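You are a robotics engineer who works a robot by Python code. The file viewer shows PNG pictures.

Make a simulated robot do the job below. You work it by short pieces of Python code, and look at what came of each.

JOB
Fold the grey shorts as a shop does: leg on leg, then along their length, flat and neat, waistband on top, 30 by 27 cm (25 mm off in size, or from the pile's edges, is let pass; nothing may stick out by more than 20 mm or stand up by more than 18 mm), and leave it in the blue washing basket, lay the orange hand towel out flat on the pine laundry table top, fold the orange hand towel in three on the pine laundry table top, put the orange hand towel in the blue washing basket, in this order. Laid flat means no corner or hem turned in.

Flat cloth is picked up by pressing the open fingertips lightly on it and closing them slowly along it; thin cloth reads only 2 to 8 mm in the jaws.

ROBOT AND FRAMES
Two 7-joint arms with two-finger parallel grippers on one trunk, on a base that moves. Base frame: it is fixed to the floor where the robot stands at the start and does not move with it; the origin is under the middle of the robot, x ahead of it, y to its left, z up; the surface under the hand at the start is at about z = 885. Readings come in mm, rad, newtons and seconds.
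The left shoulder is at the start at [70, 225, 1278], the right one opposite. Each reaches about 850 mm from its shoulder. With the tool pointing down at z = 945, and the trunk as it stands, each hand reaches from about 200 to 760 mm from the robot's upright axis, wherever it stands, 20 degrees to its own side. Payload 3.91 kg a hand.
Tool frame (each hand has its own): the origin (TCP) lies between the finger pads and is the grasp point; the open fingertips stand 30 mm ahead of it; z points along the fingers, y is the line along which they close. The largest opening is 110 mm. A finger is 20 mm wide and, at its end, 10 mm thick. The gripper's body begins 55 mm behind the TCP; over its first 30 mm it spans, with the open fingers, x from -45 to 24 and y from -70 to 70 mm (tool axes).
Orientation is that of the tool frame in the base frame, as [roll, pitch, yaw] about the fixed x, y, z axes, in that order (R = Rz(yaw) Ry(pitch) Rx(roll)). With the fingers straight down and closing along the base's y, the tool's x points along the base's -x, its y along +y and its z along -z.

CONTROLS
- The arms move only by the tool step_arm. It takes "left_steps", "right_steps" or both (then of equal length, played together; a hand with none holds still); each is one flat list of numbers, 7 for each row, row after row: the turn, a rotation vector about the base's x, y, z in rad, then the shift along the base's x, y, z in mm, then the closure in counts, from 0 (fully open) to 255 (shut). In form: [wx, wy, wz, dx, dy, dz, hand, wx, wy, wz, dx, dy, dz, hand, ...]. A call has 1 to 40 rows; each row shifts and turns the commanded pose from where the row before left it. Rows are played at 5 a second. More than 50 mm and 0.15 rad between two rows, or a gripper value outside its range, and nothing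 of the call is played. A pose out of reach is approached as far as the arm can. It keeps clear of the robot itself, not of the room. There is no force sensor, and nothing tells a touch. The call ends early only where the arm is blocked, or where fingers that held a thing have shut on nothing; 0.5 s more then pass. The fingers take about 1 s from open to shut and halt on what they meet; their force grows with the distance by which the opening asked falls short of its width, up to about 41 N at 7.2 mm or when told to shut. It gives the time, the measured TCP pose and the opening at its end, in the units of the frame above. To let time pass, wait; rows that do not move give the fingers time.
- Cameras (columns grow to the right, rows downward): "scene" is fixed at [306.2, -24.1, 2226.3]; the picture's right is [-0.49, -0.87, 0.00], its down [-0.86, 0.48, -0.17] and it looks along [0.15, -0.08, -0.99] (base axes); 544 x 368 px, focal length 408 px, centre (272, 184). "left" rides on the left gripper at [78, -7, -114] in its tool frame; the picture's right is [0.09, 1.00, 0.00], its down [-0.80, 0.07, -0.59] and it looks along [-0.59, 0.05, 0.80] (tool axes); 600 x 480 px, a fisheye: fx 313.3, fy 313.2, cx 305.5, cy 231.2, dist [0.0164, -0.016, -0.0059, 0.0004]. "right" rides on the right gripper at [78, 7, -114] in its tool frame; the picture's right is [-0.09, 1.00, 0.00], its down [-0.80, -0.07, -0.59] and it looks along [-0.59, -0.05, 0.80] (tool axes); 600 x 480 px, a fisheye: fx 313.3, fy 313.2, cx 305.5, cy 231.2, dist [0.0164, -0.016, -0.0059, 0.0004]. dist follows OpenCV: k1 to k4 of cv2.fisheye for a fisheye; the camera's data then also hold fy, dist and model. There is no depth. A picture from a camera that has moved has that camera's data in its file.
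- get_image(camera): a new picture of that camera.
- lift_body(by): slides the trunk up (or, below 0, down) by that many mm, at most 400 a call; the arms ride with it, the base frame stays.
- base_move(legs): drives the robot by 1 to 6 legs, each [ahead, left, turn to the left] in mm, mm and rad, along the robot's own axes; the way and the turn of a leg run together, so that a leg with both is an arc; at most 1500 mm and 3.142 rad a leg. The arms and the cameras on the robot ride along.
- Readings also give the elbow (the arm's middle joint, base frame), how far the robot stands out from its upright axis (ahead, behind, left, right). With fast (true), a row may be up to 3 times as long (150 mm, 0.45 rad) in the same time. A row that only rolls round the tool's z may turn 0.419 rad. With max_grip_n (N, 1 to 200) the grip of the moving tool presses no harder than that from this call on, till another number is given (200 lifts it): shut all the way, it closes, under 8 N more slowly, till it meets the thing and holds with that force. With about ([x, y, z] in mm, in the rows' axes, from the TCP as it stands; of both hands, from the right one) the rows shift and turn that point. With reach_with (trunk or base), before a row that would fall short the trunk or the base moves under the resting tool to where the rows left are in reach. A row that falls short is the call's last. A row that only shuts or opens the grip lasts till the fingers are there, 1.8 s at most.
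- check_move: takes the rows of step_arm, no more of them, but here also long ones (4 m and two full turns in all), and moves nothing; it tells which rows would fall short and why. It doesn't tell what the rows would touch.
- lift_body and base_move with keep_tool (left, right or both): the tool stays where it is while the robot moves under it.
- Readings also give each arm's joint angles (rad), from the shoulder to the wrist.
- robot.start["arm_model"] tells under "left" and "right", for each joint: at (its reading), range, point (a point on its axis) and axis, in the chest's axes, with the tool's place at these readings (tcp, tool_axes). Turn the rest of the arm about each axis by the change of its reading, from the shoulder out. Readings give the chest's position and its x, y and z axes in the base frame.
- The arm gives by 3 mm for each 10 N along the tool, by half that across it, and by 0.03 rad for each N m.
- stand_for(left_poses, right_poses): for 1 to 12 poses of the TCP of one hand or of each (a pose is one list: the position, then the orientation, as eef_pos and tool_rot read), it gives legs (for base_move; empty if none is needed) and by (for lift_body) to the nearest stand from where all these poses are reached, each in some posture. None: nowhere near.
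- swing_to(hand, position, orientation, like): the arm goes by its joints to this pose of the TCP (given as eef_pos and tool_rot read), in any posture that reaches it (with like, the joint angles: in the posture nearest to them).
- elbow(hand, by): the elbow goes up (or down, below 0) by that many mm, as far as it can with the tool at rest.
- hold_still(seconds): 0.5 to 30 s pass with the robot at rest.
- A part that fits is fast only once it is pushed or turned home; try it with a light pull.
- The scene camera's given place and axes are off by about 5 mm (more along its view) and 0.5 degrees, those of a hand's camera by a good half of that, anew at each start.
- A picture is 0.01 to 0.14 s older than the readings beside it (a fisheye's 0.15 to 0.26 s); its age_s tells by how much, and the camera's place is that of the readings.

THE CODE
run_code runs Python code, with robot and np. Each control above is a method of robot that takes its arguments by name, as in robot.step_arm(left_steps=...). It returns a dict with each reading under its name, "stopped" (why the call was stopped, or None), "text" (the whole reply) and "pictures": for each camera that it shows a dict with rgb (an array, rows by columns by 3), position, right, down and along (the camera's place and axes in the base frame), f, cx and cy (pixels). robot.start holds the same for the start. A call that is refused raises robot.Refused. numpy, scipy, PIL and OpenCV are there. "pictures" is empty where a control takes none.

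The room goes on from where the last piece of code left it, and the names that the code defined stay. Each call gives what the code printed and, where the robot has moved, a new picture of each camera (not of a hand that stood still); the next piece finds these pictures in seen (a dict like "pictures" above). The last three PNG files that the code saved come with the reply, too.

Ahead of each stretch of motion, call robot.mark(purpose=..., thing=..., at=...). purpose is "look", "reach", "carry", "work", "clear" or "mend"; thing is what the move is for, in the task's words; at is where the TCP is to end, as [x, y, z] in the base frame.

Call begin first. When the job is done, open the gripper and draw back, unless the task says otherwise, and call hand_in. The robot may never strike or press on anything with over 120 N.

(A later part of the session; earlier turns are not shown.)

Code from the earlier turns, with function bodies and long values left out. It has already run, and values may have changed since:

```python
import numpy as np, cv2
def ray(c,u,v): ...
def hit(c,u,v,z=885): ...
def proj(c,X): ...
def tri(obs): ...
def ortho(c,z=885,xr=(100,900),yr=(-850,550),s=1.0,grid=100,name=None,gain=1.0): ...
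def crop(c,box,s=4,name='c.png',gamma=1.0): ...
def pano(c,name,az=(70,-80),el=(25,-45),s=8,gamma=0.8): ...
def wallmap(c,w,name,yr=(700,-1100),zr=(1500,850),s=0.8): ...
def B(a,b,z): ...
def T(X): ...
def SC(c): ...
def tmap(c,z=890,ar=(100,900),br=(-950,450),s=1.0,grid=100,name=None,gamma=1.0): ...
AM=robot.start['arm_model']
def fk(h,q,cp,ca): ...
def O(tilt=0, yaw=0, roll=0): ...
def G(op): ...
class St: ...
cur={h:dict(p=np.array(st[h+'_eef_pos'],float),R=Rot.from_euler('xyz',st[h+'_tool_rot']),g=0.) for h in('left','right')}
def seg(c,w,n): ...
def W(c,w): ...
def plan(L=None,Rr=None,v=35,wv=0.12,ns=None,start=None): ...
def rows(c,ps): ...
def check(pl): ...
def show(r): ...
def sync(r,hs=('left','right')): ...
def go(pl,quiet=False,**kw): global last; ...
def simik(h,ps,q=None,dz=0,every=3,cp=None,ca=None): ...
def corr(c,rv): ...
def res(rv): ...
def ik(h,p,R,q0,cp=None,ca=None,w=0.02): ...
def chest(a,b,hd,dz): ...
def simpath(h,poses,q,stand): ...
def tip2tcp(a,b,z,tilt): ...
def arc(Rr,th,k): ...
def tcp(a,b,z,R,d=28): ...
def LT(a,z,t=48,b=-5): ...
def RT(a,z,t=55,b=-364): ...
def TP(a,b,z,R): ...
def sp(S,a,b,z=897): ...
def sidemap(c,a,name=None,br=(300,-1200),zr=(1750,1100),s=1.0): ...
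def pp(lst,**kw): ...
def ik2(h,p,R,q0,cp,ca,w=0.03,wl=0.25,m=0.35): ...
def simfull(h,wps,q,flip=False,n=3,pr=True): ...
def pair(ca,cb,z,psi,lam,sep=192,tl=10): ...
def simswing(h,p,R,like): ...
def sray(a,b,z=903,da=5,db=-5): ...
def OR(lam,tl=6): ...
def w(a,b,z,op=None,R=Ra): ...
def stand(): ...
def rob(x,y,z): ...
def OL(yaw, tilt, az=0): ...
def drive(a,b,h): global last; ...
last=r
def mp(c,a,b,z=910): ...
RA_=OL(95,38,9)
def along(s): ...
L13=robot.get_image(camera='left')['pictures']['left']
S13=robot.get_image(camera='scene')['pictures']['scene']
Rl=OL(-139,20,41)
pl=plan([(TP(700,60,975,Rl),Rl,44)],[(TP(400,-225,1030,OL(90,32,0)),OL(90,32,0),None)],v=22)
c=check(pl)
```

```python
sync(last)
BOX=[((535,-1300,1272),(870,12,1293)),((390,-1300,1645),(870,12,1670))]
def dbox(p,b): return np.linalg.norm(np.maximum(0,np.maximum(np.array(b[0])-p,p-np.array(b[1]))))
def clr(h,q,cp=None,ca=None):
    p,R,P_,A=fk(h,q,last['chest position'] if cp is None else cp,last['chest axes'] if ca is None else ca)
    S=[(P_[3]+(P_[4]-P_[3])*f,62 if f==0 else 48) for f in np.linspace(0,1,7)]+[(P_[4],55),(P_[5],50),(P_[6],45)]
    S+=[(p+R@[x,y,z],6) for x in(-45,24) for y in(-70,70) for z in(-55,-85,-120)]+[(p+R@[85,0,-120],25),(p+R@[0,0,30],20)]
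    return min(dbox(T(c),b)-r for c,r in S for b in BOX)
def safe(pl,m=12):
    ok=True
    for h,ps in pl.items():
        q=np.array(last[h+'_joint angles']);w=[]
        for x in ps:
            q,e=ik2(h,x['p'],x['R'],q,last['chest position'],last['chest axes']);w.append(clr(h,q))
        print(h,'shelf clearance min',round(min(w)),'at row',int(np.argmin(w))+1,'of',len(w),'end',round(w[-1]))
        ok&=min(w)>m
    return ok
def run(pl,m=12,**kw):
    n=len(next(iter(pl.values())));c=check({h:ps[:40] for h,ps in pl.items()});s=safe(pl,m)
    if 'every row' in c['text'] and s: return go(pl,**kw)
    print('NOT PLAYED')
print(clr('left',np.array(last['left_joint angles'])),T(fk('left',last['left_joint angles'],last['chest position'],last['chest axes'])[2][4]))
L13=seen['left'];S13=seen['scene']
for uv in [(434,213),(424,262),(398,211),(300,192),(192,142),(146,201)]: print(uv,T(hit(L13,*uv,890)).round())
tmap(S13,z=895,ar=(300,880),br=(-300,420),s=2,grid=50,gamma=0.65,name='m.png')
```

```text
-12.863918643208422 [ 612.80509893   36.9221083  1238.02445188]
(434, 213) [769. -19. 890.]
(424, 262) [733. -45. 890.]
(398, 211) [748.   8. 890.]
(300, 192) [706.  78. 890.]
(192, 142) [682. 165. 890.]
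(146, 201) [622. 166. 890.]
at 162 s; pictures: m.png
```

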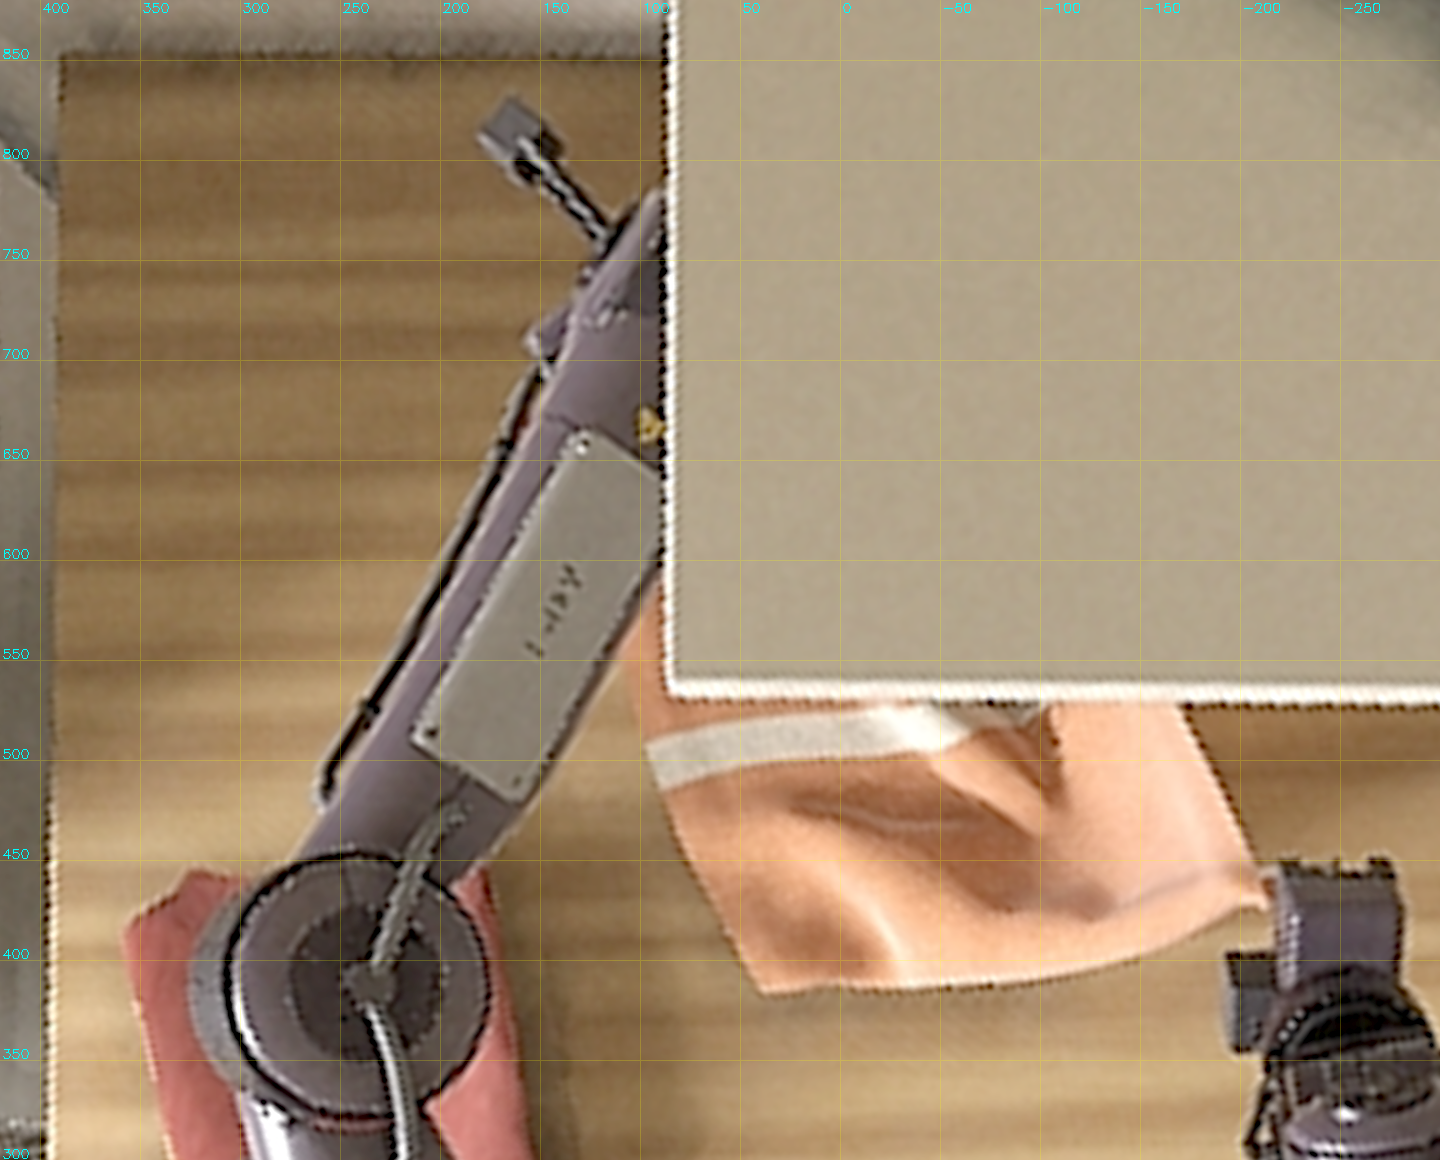

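```python
Rl=OL(-146,27,34)
LP=[((700,90,945),OL(-144,25,30),44),(TP(680,20,922,Rl),Rl,44),(TP(668,-70,922,Rl),Rl,44)]
RP=[(TP(405,-235,1005,OL(90,26,0)),OL(90,26,0),None),(TP(370,-280,980,OL(90,20,0)),OL(90,20,0),None),(TP(335,-320,965,OL(90,12,0)),OL(90,12,0),None)]
pl=plan(LP,RP,v=22);c=check(pl);safe(pl)
q=np.array(last['left_joint angles'])
for x in pl['left']:
    q,e=ik2('left',x['p'],x['R'],q,last['chest position'],last['chest axes']);print(T(x['p']).round(),round(clr('left',q)),T(fk('left',q,last['chest position'],last['chest axes'])[2][4]).round())
```

```text
every row is in reach
left shelf clearance min 3 at row 1 of 12 end 28
right shelf clearance min 148 at row 1 of 12 end 200
[703.  86. 975.] 3 [ 612.   35. 1218.]
[702.  88. 960.] 19 [ 608.   35. 1202.]
[700.  90. 945.] 34 [ 604.   36. 1186.]
[692.  71. 946.] 28 [ 597.   15. 1187.]
[684.  51. 947.] 21 [ 589.   -7. 1187.]
[677.  32. 948.] 15 [ 581.  -30. 1187.]
[669.  12. 949.] 15 [ 571.  -53. 1186.]
[666.  -6. 949.] 17 [ 567.  -73. 1185.]
[664. -24. 949.] 19 [ 563.  -92. 1184.]
[662. -42. 949.] 22 [ 559. -111. 1183.]
[659. -60. 949.] 25 [ 556. -129. 1183.]
[657. -78. 949.] 28 [ 553. -147. 1182.]
at 162 s; pictures: scene
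```

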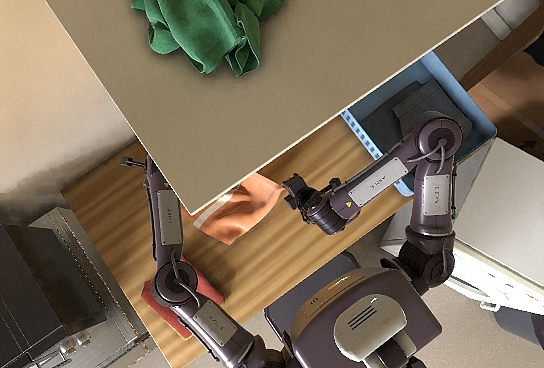

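```python
Rl=OL(-148,36,32)
LP=[((696,92,944),OL(-146,34,28),44),(TP(680,20,919,Rl),Rl,44),(TP(672,-68,919,Rl),Rl,44)]
pl=plan(LP,RP,v=22);c=check(pl)
q=np.array(last['left_joint angles']);w=[]
for x in pl['left']:
    q,e=ik2('left',x['p'],x['R'],q,last['chest position'],last['chest axes']);w.append(round(clr('left',q)))
print(w)
if 'every row' in c['text'] and min(w[1:])>18 and w[0]>0:
    robot.mark(purpose='reach',thing='orange hand towel',at=list(B(655,-80,915)))
    go(pl);print('clear',clr('left',np.array(last['left_joint angles'])))
    L13=robot.get_image(camera='left')['pictures']['left']
    tmap(L13,z=890,ar=(560,780),br=(-200,60),s=4,grid=25,gamma=0.65,name='m.png')
```

```text
every row is in reach
[7, 26, 48, 40, 37, 34, 36, 37, 39, 41, 44, 47]
left T [656.7 -78.2 944.6] err [-0.4 -0.9  1.3] rot err 0.001 open 43.6 elbow [ 361.   63. 1251.] q [1.606, -0.073, -1.984, 0.899, -1.264, -0.349, 0.014]
right T [ 327.5 -321.4  994.4] err [-1.2 -1.4  0.1] rot err 0.01 open 2.8 elbow [ 206. -588. 1334.] q [2.14, 1.002, -2.145, 2.519, -1.251, -0.113, 1.429]
t 165.5 stopped None chest [9.0, -117.0, 1248.4]
clear 41.77770273911139
at 165 s; pictures: scene, right, left, m.png
```

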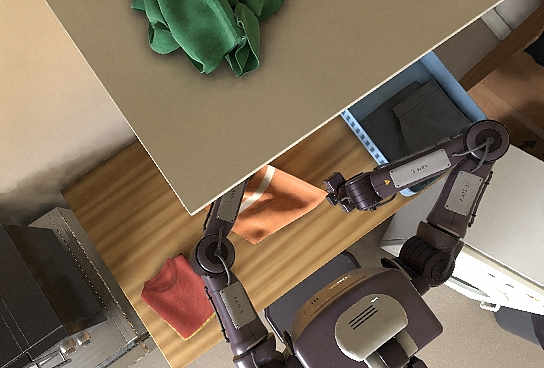

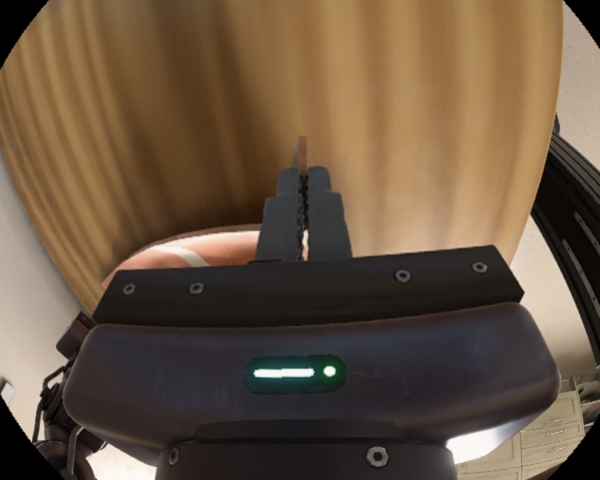

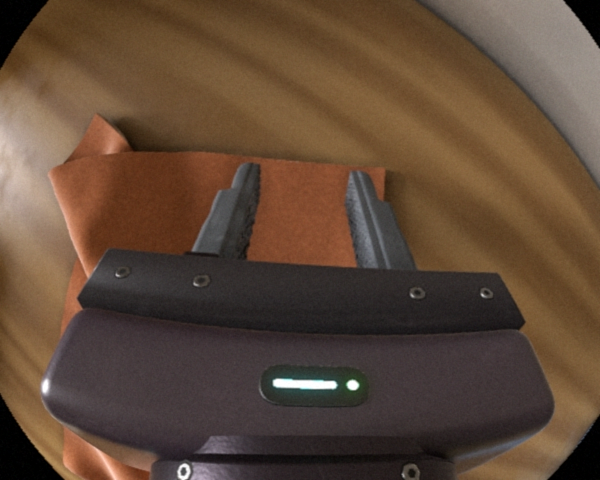

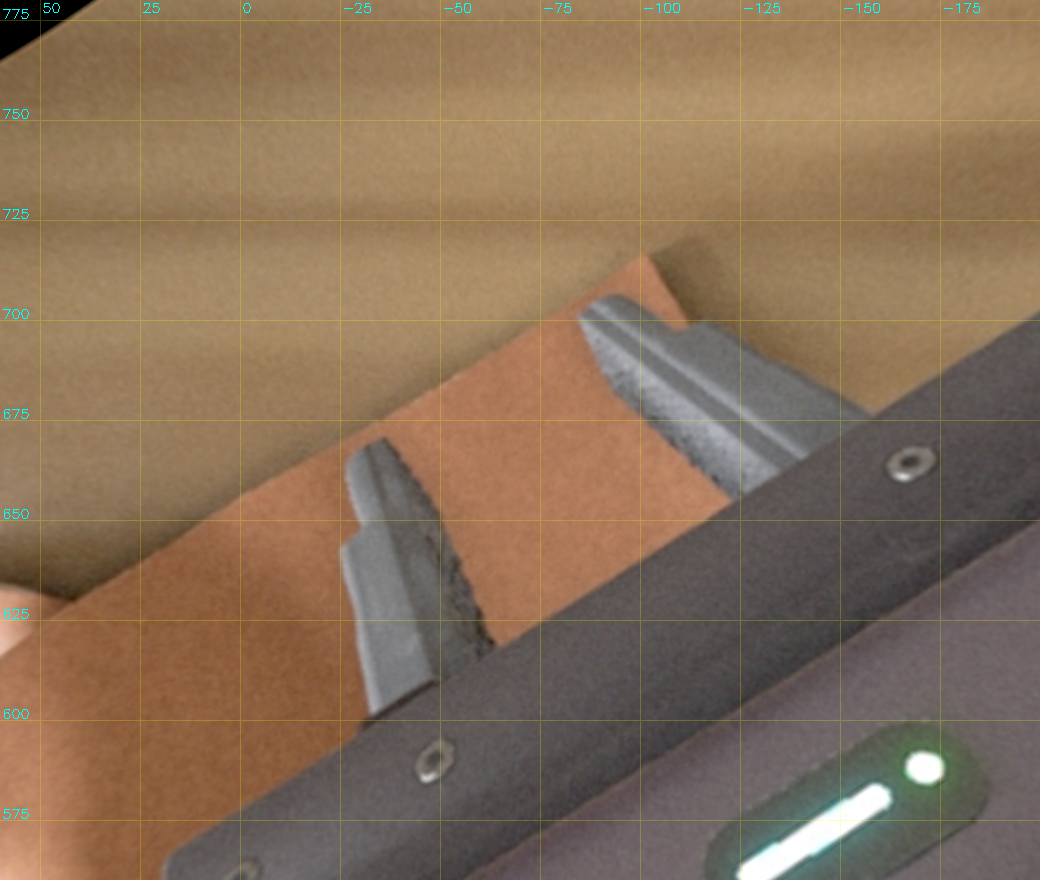

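```python
import inspect
from PIL import Image
cl=robot.get_image(camera='left')['pictures']['left']
cs=robot.get_image(camera='scene')['pictures']['scene']
cr=robot.get_image(camera='right')['pictures']['right']
Image.fromarray(cl['rgb']).resize((1200,960),Image.BICUBIC).save('l.png')
Image.fromarray(cs['rgb']).resize((1360,920),Image.BICUBIC).save('s.png')
Image.fromarray(cr['rgb']).save('r.png')
print(cur)
```

```text
{'left': {'p': array([661.57677216,  -2.76280327, 943.27050983]), 'R': Rotation.from_matrix(array([[ 0.63336805,  0.62216522,  0.46016883],
                            [ 0.50334223, -0.78288597,  0.36569954],
                            [ 0.58778525,  0.        , -0.80901699]])), 'g': 153.0}, 'right': {'p': array([ 362.7489913 , -280.88796498,  994.34442802]), 'R': Rotation.from_matrix(array([[ 0.11275967, -0.97190926,  0.20658569],
                            [-0.99362229, -0.1102956 ,  0.02344405],
                            [ 0.        , -0.20791169, -0.9781476 ]])), 'g': 255.0}}
at 165 s; pictures: l.png, s.png, r.png
```

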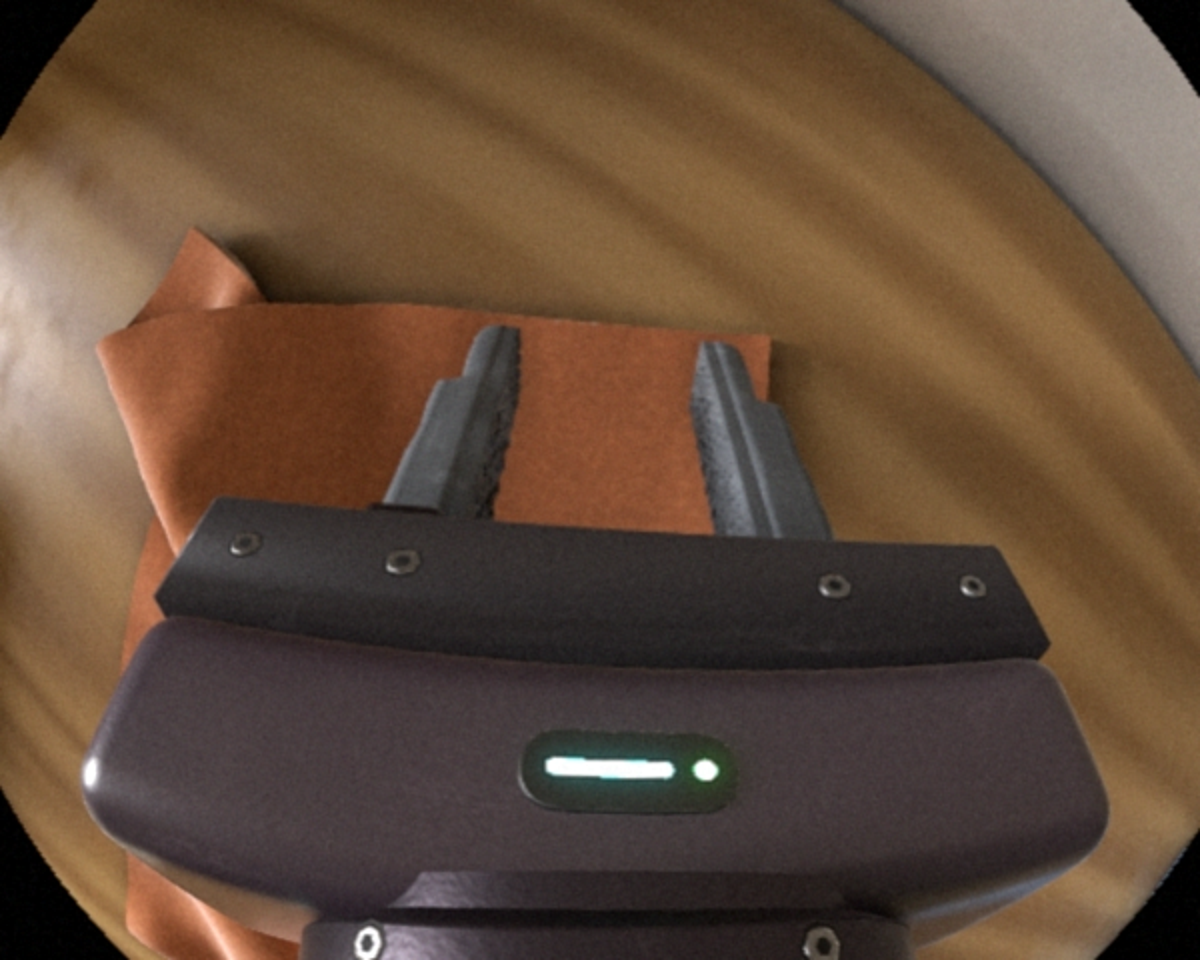

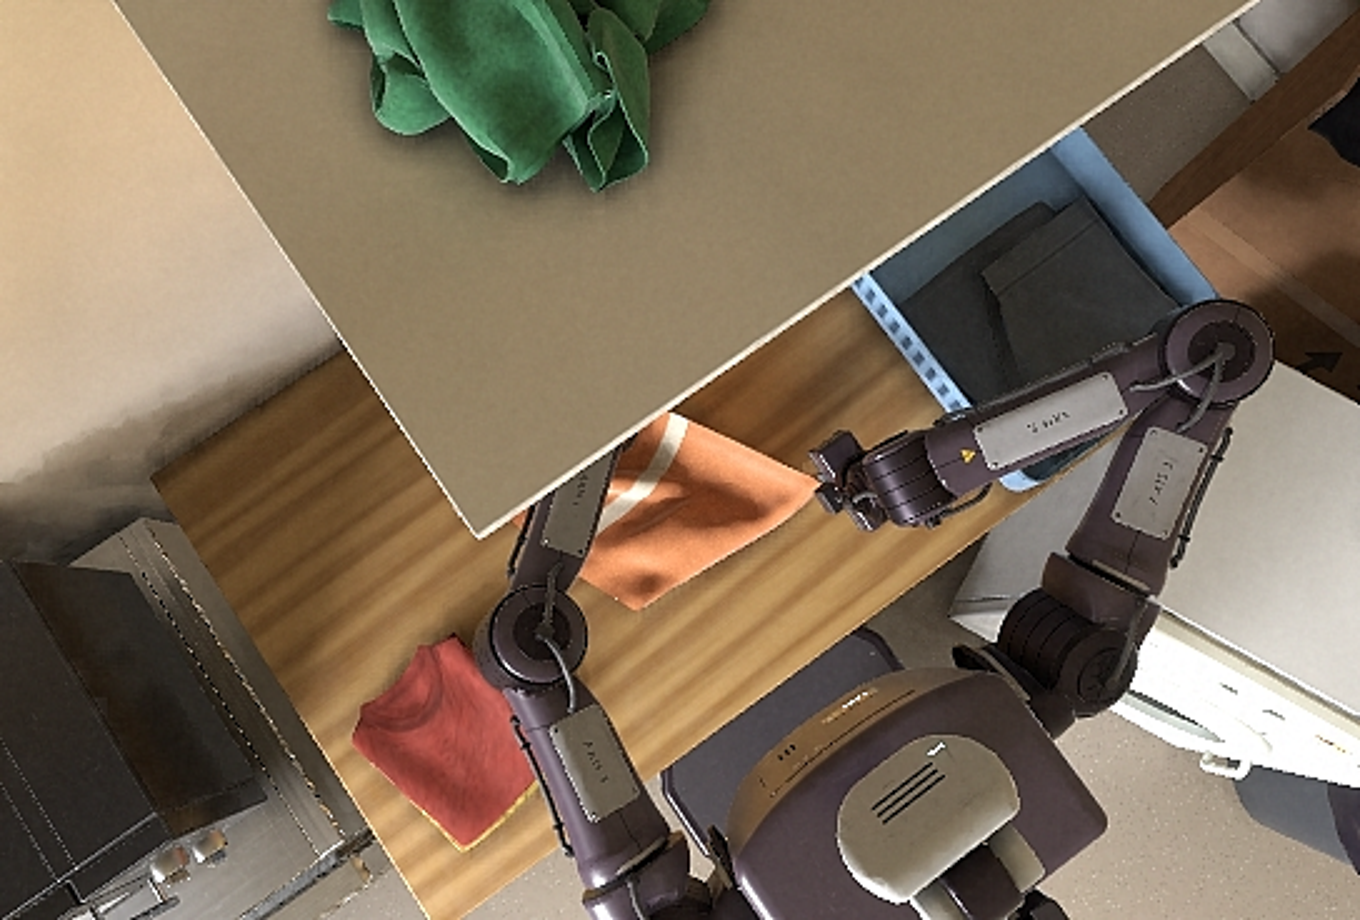

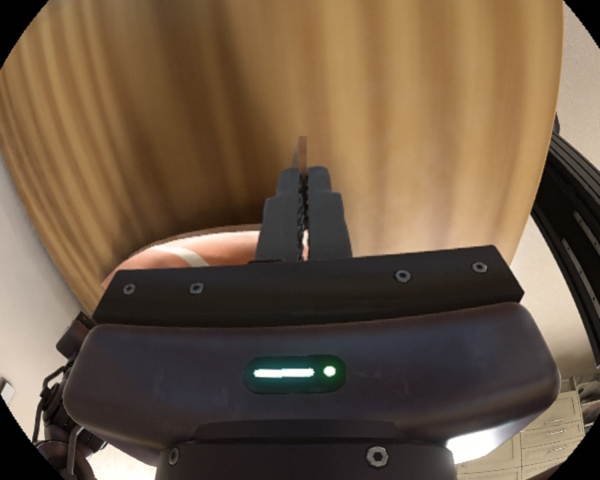

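```python
tmap(cs,889,(150,600),(-550,200),1.6,50,'m1.png')
tmap(cl,889,(560,800),(-220,120),3,20,'m2.png')
for u,v in [(770,337),(768,400),(520,316),(265,302),(195,228),(97,347)]:
    print((u,v),T(hit(cl,u/2,v/2,889)).round(1))
# finger tips in picture
R=cur['left']['R'];p=cur['left']['p']
for y in(-22,22):
    for x in (-10,10):
        X=p+R.apply([x,y,30]);print(x,y,T(X).round(1),np.round(np.array(proj(cl,X))*2))
print(last['text'])
```

```text
(770, 337) [ 716.9 -101.7  889. ]
(768, 400) [ 699.6 -112.9  889. ]
(520, 316) [674.3 -33.9 889. ]
(265, 302) [629.   43.1 889. ]
(195, 228) [633.8  90.2 889. ]
(97, 347) [573.4 102.8 889. ]
-10 -22 [653.5 -53.6 913.1] [524. 399.]
10 -22 [667.2 -45.1 924.9] [525. 332.]
-10 22 [676.8 -90.9 913.1] [686. 411.]
10 22 [690.5 -82.4 924.9] [697. 345.]
t: 165.5
left_eef_pos: [661.3, -3.7, 944.6]
left_tool_rot: [3.14, -0.628, 0.672]
left_opening: 43.6
left_joint angles: [1.606, -0.073, -1.984, 0.899, -1.264, -0.349, 0.014]
left_elbow: [352.0, 103.0, 1251.0]
right_eef_pos: [361.7, -282.4, 994.4]
right_tool_rot: [-2.923, 0.004, -1.459]
right_opening: 2.8
right_joint angles: [2.14, 1.002, -2.145, 2.519, -1.251, -0.113, 1.429]
right_elbow: [271.0, -561.0, 1334.0]
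left joints allow a turn about the tool's z of: [3.316, -6.109]
right joints allow a turn about the tool's z of: [1.571, -4.363]
trunk travel left (down, up): [-743.0, 197.0]
robot x, y, heading: [2.0, -119.5, 0.097]
stands out: [700.0, 260.0, 280.0, 540.0]
chest position: [9.0, -117.0, 1248.4]
chest axes: [[0.9954, 0.0955, -0.0043], [-0.0955, 0.9954, 0.0013], [0.0044, -0.0009, 1.0]]
at 165 s; pictures: m1.png, m2.png
```

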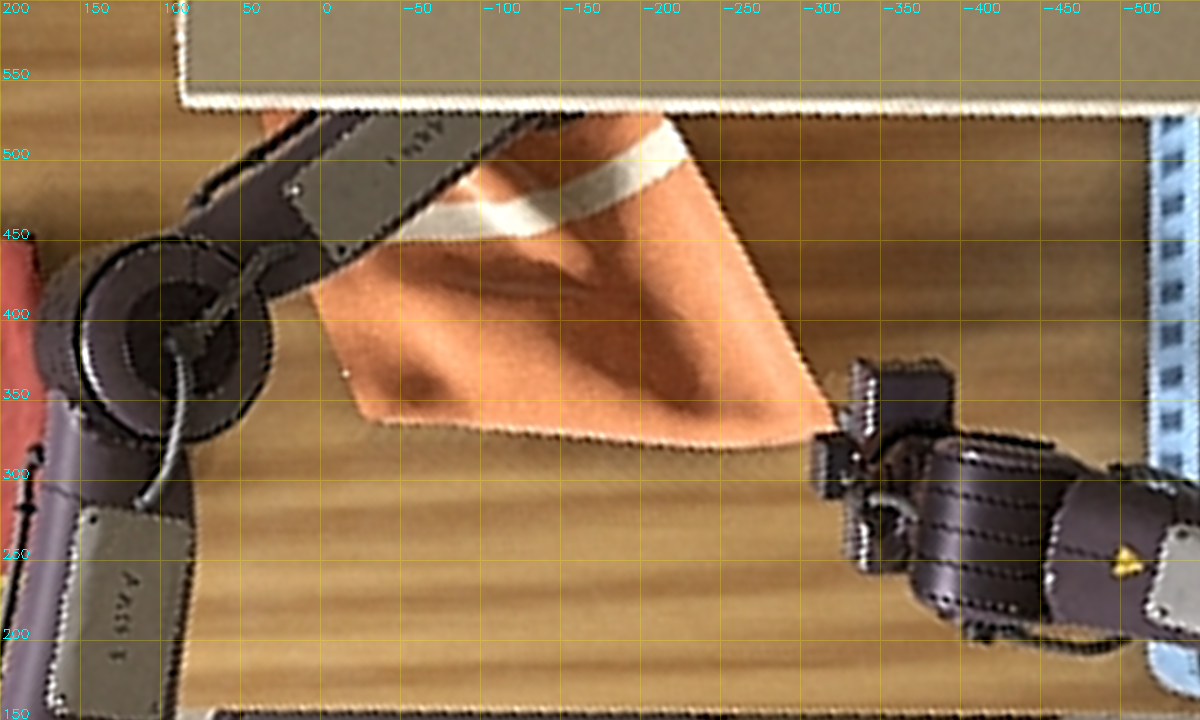

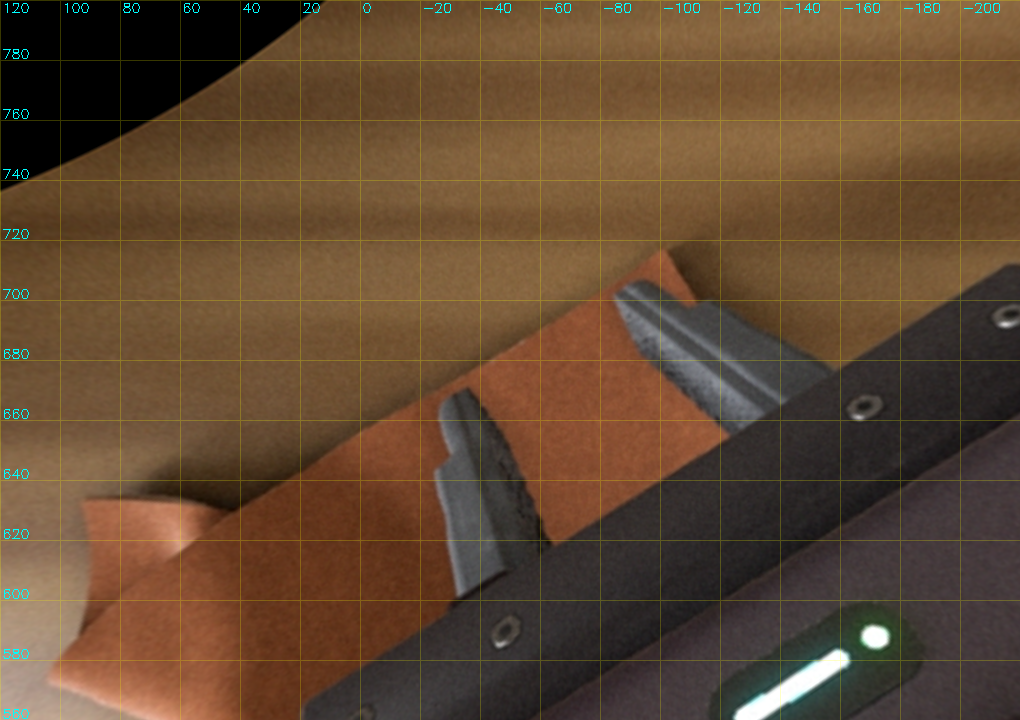

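```python
Rl=OL(-148,36,32)
pl=plan(L=[(TP(692,-102,903,Rl),Rl,38),(TP(696,-105,889.5,Rl),Rl,38)],v=[18,7])
robot.mark(purpose='reach',thing='orange hand towel',at=list(map(float,pl['left'][-1]['p'])))
r=run(pl)
```

```text
every row is in reach
left shelf clearance min 50 at row 1 of 6 end 81
left T [ 682.  -115.2  917.7] err [ 0.9 -0.9  3.9] rot err 0.005 open 37.6 elbow [ 332.  -22. 1205.] q [1.445, -0.372, -2.056, 0.323, -1.171, -0.246, -0.211]
right T [ 326.7 -321.6  994.7] err [-2.  -1.6  0.4] rot err 0.01 open 2.8 elbow [ 207. -588. 1334.] q [2.138, 1.0, -2.145, 2.517, -1.251, -0.113, 1.429]
t 167.1 stopped None chest [7.7, -117.8, 1248.6]
at 167 s; pictures: scene, left
```

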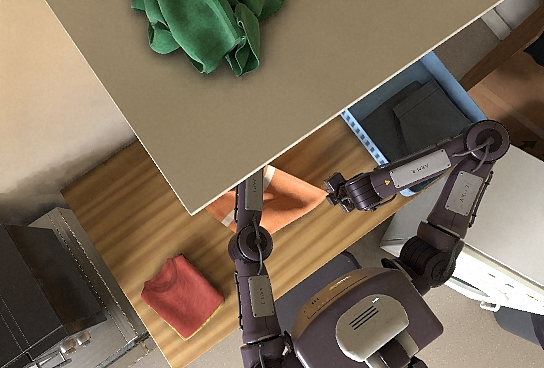

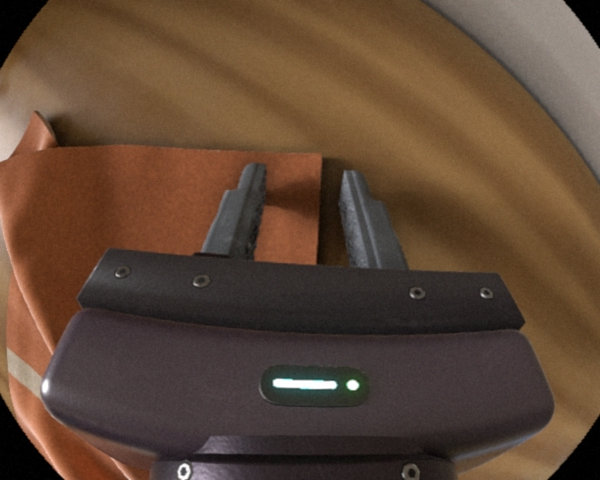

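```python
pl=plan(L=[(None,None,0)],ns=[10])
robot.mark(purpose='reach',thing='orange hand towel',at=list(map(float,pl['left'][-1]['p'])))
r=go(pl)
c=robot.get_image(camera='left')['pictures']['left'];crop(c,(180,100,420,280),4,'l.png')
```

```text
left T [ 682.3 -115.3  917.7] err [ 1.2 -0.9  3.9] rot err 0.014 open 3.6 elbow [ 331.  -24. 1204.] q [1.442, -0.377, -2.063, 0.318, -1.171, -0.251, -0.206]
right T [ 327.1 -321.3  994.6] err [-1.7 -1.3  0.3] rot err 0.01 open 2.8 elbow [ 207. -587. 1334.] q [2.138, 0.998, -2.145, 2.515, -1.251, -0.112, 1.429]
t 171.4 stopped None chest [7.7, -117.5, 1248.5]
at 171 s; pictures: scene, left, l.png
```

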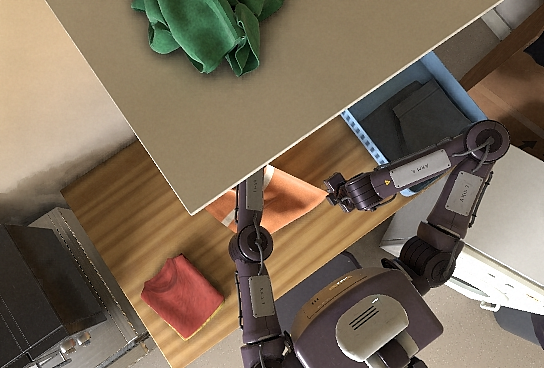

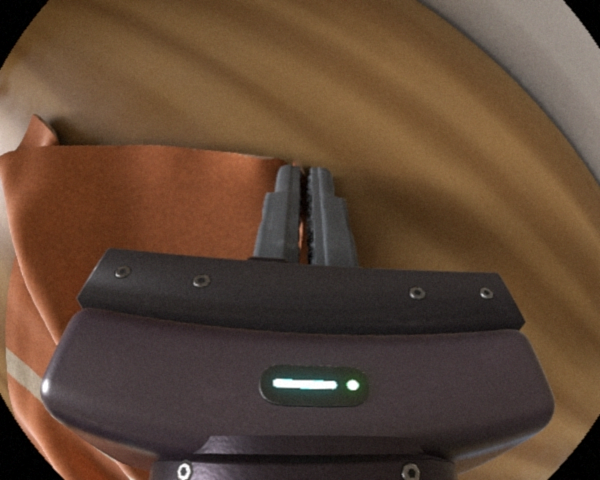

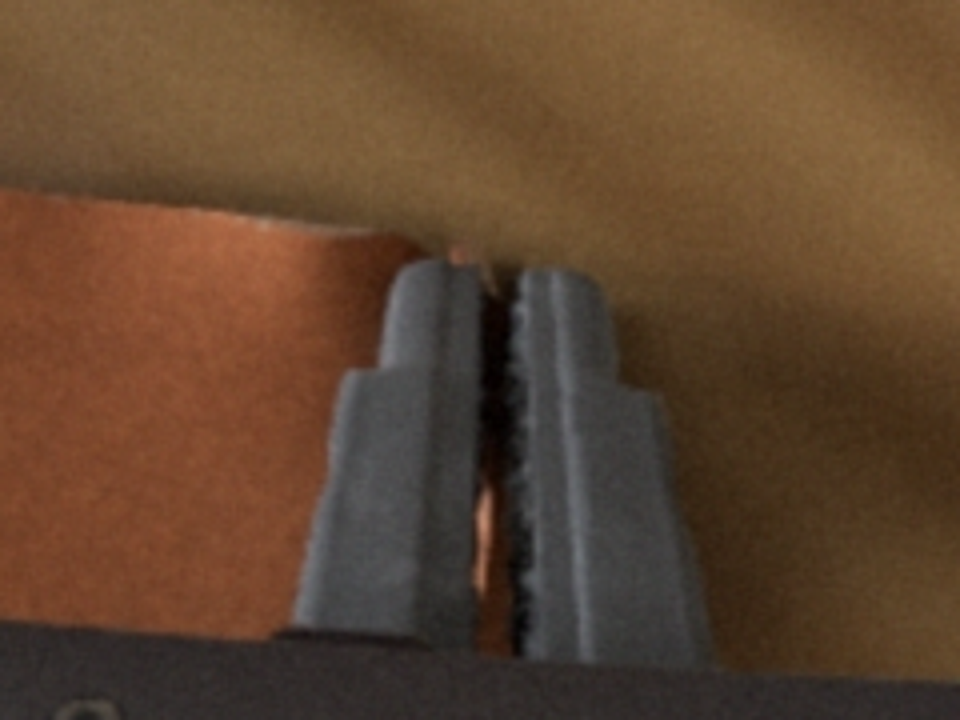

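```python
def seq(h,wps,q,n=4,pr=True):
    # wps: (tip(a,b,z),R,stand)
    prev=None;rg=np.array(AM[h]['range']);out=[]
    for (p,R,st) in wps:
        t=dict(p=B(*TP(*p,R)),R=R,g=0)
        sg=[(t,st)] if prev is None else [(x,tuple(prev[1]+(np.array(st)-prev[1])*(i+1)/n)) for i,x in enumerate(seg(prev[0],t,n))]
        we=0;wc=1e9
        for x,s_ in sg:
            cp,ca=chest(*s_);q,e=ik2(h,x['p'],x['R'],q,cp,ca);we=max(we,e);wc=min(wc,clr(h,q,cp,ca))
        _,_,P_,_=fk(h,q,cp,ca);prev=(t,np.array(st,float))
        if pr: print(h[0],np.round(p),'err',round(we,1),'clr',round(wc),'marg',np.minimum(q-rg[:,0],rg[:,1]-q).min().round(2),'elb',T(P_[3]).round(),'j5',T(P_[4]).round(),q.round(2))
    return q
s0=(-7,-117,-1.3,-29)
qL=np.array(last['left_joint angles']);qR=np.array(last['right_joint angles'])
for st in [(-150,-170,0,120),(-170,-170,0,40),(-120,-170,0,180)]:
    print(st)
    s1=(-7,-117,-1.3,st[3]);d=st[3]+29;da=st[0]+7;db=st[1]+117
    seq('left',[((696,-105,893),Rl,s0),((600,-30,935),OL(-125,36,20),s0),((470,60,965),OL(-90,25,0),s0),((470,60,965+d),OL(-90,25,0),s1),((470+da,60+db,965+d),OL(-90,25,0),st),((495,45,1200),OL(-90,45,0),st),((350,45,1040),OL(-90,45,0),st),((205,45,895),OL(-90,42,0),st)],qL)
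    seq('right',[((334,-321,965),OL(90,12,0),s0),((420,-350,965),OL(90,25,0),s0),((420,-350,965+d),OL(90,25,0),s1),((420+da,-350+db,965+d),OL(90,25,0),st),((495,-385,1200),OL(90,45,0),st),((350,-385,1040),OL(90,45,0),st),((205,-385,895),OL(90,42,0),st)],qR)
```

```text
(-150, -170, 0, 120)
l [ 696 -105  893] err 0.1 clr 69 marg 0.09 elb [ 341.  -10. 1201.] j5 [ 568. -173. 1144.] [ 1.42 -0.31 -1.85  0.35 -1.17 -0.44 -0.31]
l [600 -30 935] err 0.0 clr 51 marg 0.3 elb [ 359.  151. 1311.] j5 [ 462.  -84. 1186.] [ 1.81  0.23 -2.12  1.57 -1.17 -0.38  0.75]
l [470  60 965] err 0.0 clr 64 marg 0.31 elb [ 267.  317. 1330.] j5 [ 367.   66. 1239.] [ 2.02  0.85 -2.13  2.2  -1.11 -0.31  1.29]
l [ 470   60 1114] err 0.0 clr 50 marg 0.31 elb [ 267.  318. 1478.] j5 [ 367.   66. 1388.] [ 2.01  0.86 -2.12  2.2  -1.12 -0.31  1.29]
l [ 327    7 1114] err 0.0 clr 83 marg 0.33 elb [ 121.  264. 1478.] j5 [ 223.   13. 1387.] [ 1.99  0.82 -2.11  2.18 -1.12 -0.3   1.29]
l [ 495   45 1200] err 0.0 clr 47 marg 0.46 elb [ 116.  266. 1485.] j5 [ 307.   63. 1421.] [ 2.03  0.83 -2.11  1.84 -0.86 -0.39  0.92]
l [ 350   45 1040] err 0.0 clr 81 marg 0.32 elb [  75.  313. 1397.] j5 [ 185.   93. 1253.] [ 1.65  1.08 -2.25  2.19 -0.38 -0.9   0.61]
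l [205  45 895] err 0.0 clr 274 marg 0.32 elb [  35.  305. 1276.] j5 [  12.  101. 1078.] [ 0.83  1.03 -2.24  2.06  0.84 -0.92 -0.36]
r [ 334 -321  965] err 0.0 clr 201 marg 0.01 elb [ 209. -582. 1349.] j5 [ 279. -322. 1255.] [ 2.2   0.96 -2.23  2.5  -1.19 -0.09  1.42]
r [ 420 -350  965] err 0.0 clr 164 marg 0.16 elb [ 191. -604. 1317.] j5 [ 318. -360. 1238.] [ 2.1   1.08 -2.22  2.36 -1.11 -0.35  1.15]
r [ 420 -350 1114] err 0.0 clr 95 marg 0.16 elb [ 191. -605. 1461.] j5 [ 319. -361. 1387.] [ 2.07  1.09 -2.18  2.35 -1.13 -0.35  1.15]
r [ 277 -403 1114] err 0.0 clr 127 marg 0.14 elb [  49. -659. 1460.] j5 [ 176. -414. 1387.] [ 2.1   1.13 -2.21  2.37 -1.14 -0.36  1.15]
r [ 495 -385 1200] err 0.0 clr 47 marg 0.46 elb [ 116. -605. 1485.] j5 [ 306. -403. 1421.] [ 2.03  0.83 -2.11  1.84 -0.85 -0.39  0.91]
r [ 350 -385 1040] err 0.0 clr 81 marg 0.32 elb [  74. -653. 1397.] j5 [ 185. -433. 1252.] [ 1.64  1.09 -2.25  2.19 -0.38 -0.9   0.61]
r [ 205 -385  895] err 0.0 clr 274 marg 0.32 elb [  34. -645. 1277.] j5 [  12. -441. 1079.] [ 0.83  1.04 -2.24  2.06  0.84 -0.91 -0.36]
(-170, -170, 0, 40)
l [ 696 -105  893] err 0.1 clr 69 marg 0.09 elb [ 341.  -10. 1201.] j5 [ 568. -173. 1144.] [ 1.42 -0.31 -1.85  0.35 -1.17 -0.44 -0.31]
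l [600 -30 935] err 0.0 clr 51 marg 0.3 elb [ 359.  151. 1311.] j5 [ 462.  -84. 1186.] [ 1.81  0.23 -2.12  1.57 -1.17 -0.38  0.75]
l [470  60 965] err 0.0 clr 64 marg 0.31 elb [ 267.  317. 1330.] j5 [ 367.   66. 1239.] [ 2.02  0.85 -2.13  2.2  -1.11 -0.31  1.29]
l [ 470   60 1034] err 0.0 clr 91 marg 0.31 elb [ 267.  318. 1398.] j5 [ 367.   66. 1308.] [ 2.01  0.86 -2.12  2.2  -1.12 -0.31  1.29]
l [ 307    7 1034] err 0.0 clr 122 marg 0.33 elb [ 101.  264. 1398.] j5 [ 203.   13. 1307.] [ 1.99  0.82 -2.11  2.18 -1.12 -0.3   1.29]
l [ 495   45 1200] err 0.0 clr 47 marg 0.47 elb [  93.  255. 1434.] j5 [ 298.   56. 1417.] [ 2.15  0.78 -2.03  1.73 -0.99 -0.23  0.91]
l [ 350   45 1040] err 0.0 clr 81 marg 0.27 elb [  56.  308. 1366.] j5 [ 184.   75. 1264.] [ 1.94  1.05 -2.22  2.24 -0.78 -0.74  0.95]
l [205  45 895] err 0.1 clr 274 marg 0.2 elb [  -2.  331. 1250.] j5 [  17.  106. 1076.] [ 1.07  1.22 -2.27  2.31  0.62 -1.   -0.3 ]
r [ 334 -321  965] err 0.0 clr 201 marg 0.01 elb [ 209. -582. 1349.] j5 [ 279. -322. 1255.] [ 2.2   0.96 -2.23  2.5  -1.19 -0.09  1.42]
r [ 420 -350  965] err 0.0 clr 164 marg 0.16 elb [ 191. -604. 1317.] j5 [ 318. -360. 1238.] [ 2.1   1.08 -2.22  2.36 -1.11 -0.35  1.15]
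r [ 420 -350 1034] err 0.0 clr 130 marg 0.16 elb [ 191. -605. 1381.] j5 [ 319. -361. 1307.] [ 2.07  1.09 -2.18  2.35 -1.13 -0.35  1.15]
r [ 257 -403 1034] err 0.0 clr 166 marg 0.14 elb [  29. -659. 1380.] j5 [ 156. -414. 1307.] [ 2.1   1.13 -2.21  2.37 -1.14 -0.36  1.15]
r [ 495 -385 1200] err 0.0 clr 47 marg 0.49 elb [  92. -593. 1436.] j5 [ 297. -395. 1417.] [ 2.16  0.78 -2.05  1.73 -0.98 -0.23  0.92]
r [ 350 -385 1040] err 0.0 clr 81 marg 0.27 elb [  54. -648. 1366.] j5 [ 184. -415. 1264.] [ 1.95  1.06 -2.23  2.25 -0.78 -0.74  0.94]
r [ 205 -385  895] err 0.1 clr 274 marg 0.2 elb [  -3. -671. 1251.] j5 [  17. -445. 1076.] [ 1.07  1.22 -2.27  2.31  0.61 -1.   -0.3 ]
(-120, -170, 0, 180)
l [ 696 -105  893] err 0.1 clr 69 marg 0.09 elb [ 341.  -10. 1201.] j5 [ 568. -173. 1144.] [ 1.42 -0.31 -1.85  0.35 -1.17 -0.44 -0.31]
l [600 -30 935] err 0.0 clr 51 marg 0.3 elb [ 359.  151. 1311.] j5 [ 462.  -84. 1186.] [ 1.81  0.23 -2.12  1.57 -1.17 -0.38  0.75]
l [470  60 965] err 0.0 clr 64 marg 0.31 elb [ 267.  317. 1330.] j5 [ 367.   66. 1239.] [ 2.02  0.85 -2.13  2.2  -1.11 -0.31  1.29]
l [ 470   60 1174] err 0.0 clr 32 marg 0.31 elb [ 267.  318. 1538.] j5 [ 367.   66. 1448.] [ 2.01  0.86 -2.12  2.2  -1.12 -0.31  1.29]
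l [ 357    7 1174] err 0.0 clr 60 marg 0.33 elb [ 151.  264. 1538.] j5 [ 253.   13. 1447.] [ 1.99  0.82 -2.11  2.18 -1.12 -0.3   1.29]
l [ 495   45 1200] err 0.0 clr 47 marg 0.38 elb [ 145.  275. 1524.] j5 [ 315.   69. 1423.] [ 1.95  0.87 -2.18  1.93 -0.74 -0.53  0.9 ]
l [ 350   45 1040] err 0.0 clr 81 marg 0.3 elb [  99.  314. 1416.] j5 [ 175.  104. 1237.] [ 1.38  1.08 -2.27  2.13  0.07 -0.96  0.25]
l [205  45 895] err 0.0 clr 274 marg 0.34 elb [  62.  282. 1295.] j5 [  10.   98. 1082.] [ 0.66  0.91 -2.23  1.86  0.95 -0.85 -0.35]
r [ 334 -321  965] err 0.0 clr 201 marg 0.01 elb [ 209. -582. 1349.] j5 [ 279. -322. 1255.] [ 2.2   0.96 -2.23  2.5  -1.19 -0.09  1.42]
r [ 420 -350  965] err 0.0 clr 164 marg 0.16 elb [ 191. -604. 1317.] j5 [ 318. -360. 1238.] [ 2.1   1.08 -2.22  2.36 -1.11 -0.35  1.15]
r [ 420 -350 1174] err 0.0 clr 81 marg 0.16 elb [ 191. -605. 1521.] j5 [ 319. -361. 1447.] [ 2.07  1.09 -2.18  2.35 -1.13 -0.35  1.15]
r [ 307 -403 1174] err 0.0 clr 110 marg 0.14 elb [  79. -659. 1520.] j5 [ 206. -414. 1447.] [ 2.1   1.13 -2.21  2.37 -1.14 -0.36  1.15]
r [ 495 -385 1200] err 0.0 clr 47 marg 0.39 elb [ 144. -615. 1522.] j5 [ 315. -409. 1422.] [ 1.94  0.88 -2.17  1.93 -0.74 -0.53  0.9 ]
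r [ 350 -385 1040] err 0.0 clr 81 marg 0.3 elb [  98. -653. 1416.] j5 [ 174. -444. 1237.] [ 1.38  1.09 -2.27  2.13  0.07 -0.95  0.25]
r [ 205 -385  895] err 0.0 clr 274 marg 0.34 elb [  61. -622. 1295.] j5 [  10. -438. 1082.] [ 0.66  0.91 -2.23  1.86  0.95 -0.85 -0.35]
at 171 s; pictures: none, as the robot has not moved
```

```python
def wp(a,b,z,R,op=None): return (TP(a,b,z,R),R,op)
L=[wp(684,-100,918,Rl),wp(600,-30,945,OL(-125,36,20)),wp(495,25,995,OL(-95,38,3)),wp(480,30,1060,OL(-90,42,0))]
Rr=[wp(340,-322,965,OL(90,13,0)),wp(380,-338,968,OL(90,20,0)),wp(455,-372,1000,OL(90,34,0)),wp(480,-382,1060,OL(90,42,0))]
pl=plan(L=L,Rr=Rr,v=[14,28,28,25])
robot.mark(purpose='work',thing='orange hand towel',at=list(map(float,pl['left'][-1]['p'])))
r=run(pl)
```

```text
every row is in reach
left shelf clearance min 35 at row 5 of 17 end 107
right shelf clearance min 107 at row 17 of 17 end 107
left T [ 459.2   29.8 1083.4] err [-0.7 -0.2  1.1] rot err 0.004 open 3.2 elbow [ 260.  304. 1367.] q [2.161, 0.784, -1.988, 2.367, -1.279, -0.44, 1.552]
right T [ 459.1 -382.1 1082.2] err [-0.8 -0.1 -0.1] rot err 0.007 open 2.4 elbow [ 130. -630. 1294.] q [2.199, 1.325, -2.063, 2.382, -1.136, -0.438, 0.949]
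t 175.9 stopped None chest [7.7, -116.2, 1248.4]
at 176 s; pictures: scene, right, left
```

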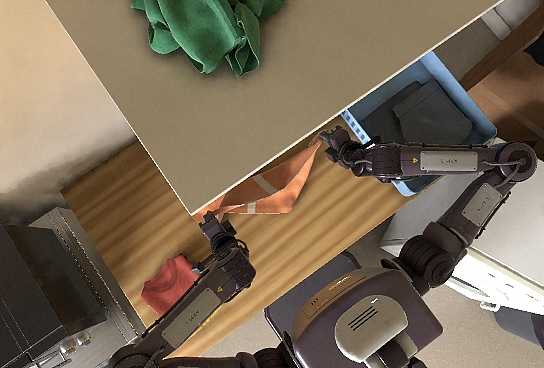

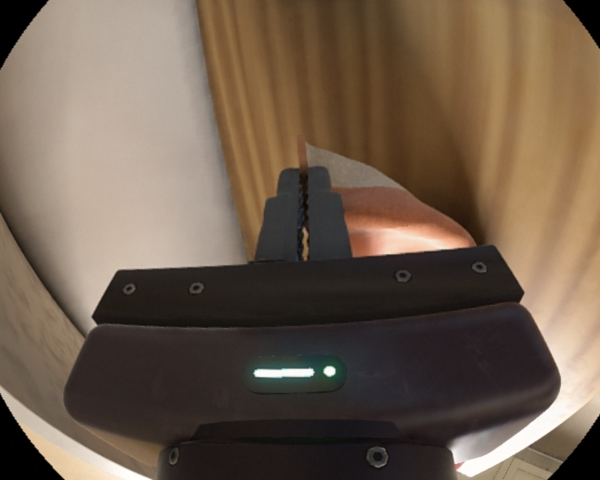

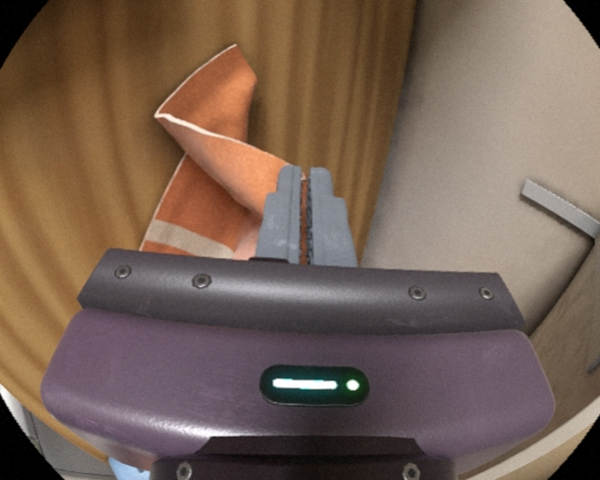

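```python
crop(seen['scene'],(180,110,370,250),6,'s.png')
crop(seen['left'],(110,20,380,280),3.5,'l.png')
crop(seen['right'],(250,110,500,280),4,'r.png')
```

```text
Traceback (most recent call last):
  File "code88", line 2, in <module>
    crop(seen['left'],(110,20,380,280),3.5,'l.png')
    ~~~~^^^^^^^^^^^^^^^^^^^^^^^^^^^^^^^^^^^^^^^^^^^
  File "code3", line 5, in crop
    Image.fromarray(im).resize((im.shape[1]*s,im.shape[0]*s),Image.BICUBIC).save(name)
    ~~~~~~~~~~~~~~~~~~~~~~~~~~^^^^^^^^^^^^^^^^^^^^^^^^^^^^^^^^^^^^^^^^^^^^^
TypeError: 'float' object cannot be interpreted as an integer
at 176 s; pictures: s.png
```

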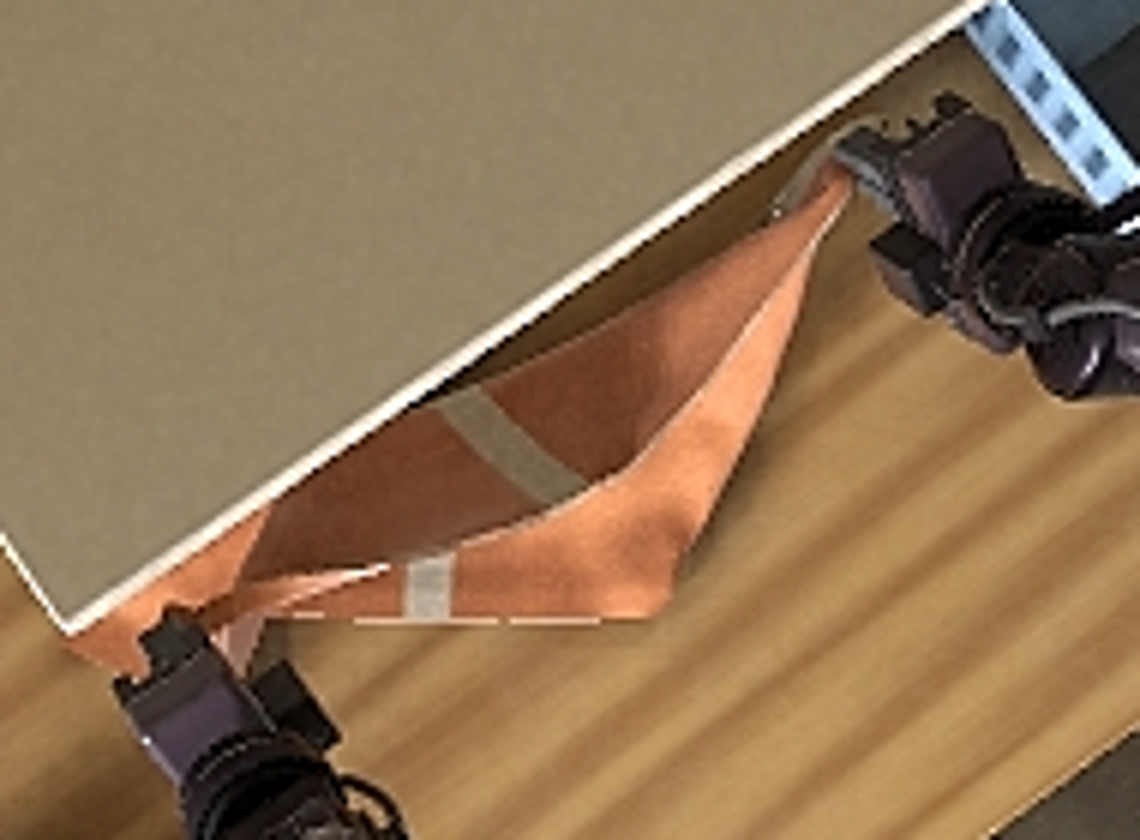

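```python
robot.mark(purpose='work',thing='orange hand towel',at=list(map(float,cur['left']['p']+[0,0,155])))
r=robot.lift_body(by=155);last=r;sync(r);show(r)
cs=robot.get_image(camera='scene')['pictures']['scene'];crop(cs,(170,100,370,250),6,'s.png')
```

```text
left T [ 459.5   29.2 1237.8] err [0. 0. 0.] rot err 0.0 open 3.2 elbow [ 260.  303. 1524.] q [2.171, 0.778, -1.995, 2.368, -1.276, -0.435, 1.557]
right T [ 459.8 -382.  1236.8] err [0. 0. 0.] rot err 0.0 open 2.4 elbow [ 130. -630. 1451.] q [2.227, 1.319, -2.091, 2.384, -1.131, -0.433, 0.955]
t 179.1 stopped None chest [8.6, -116.3, 1402.4]
at 180 s; pictures: scene, right, left, s.png
```

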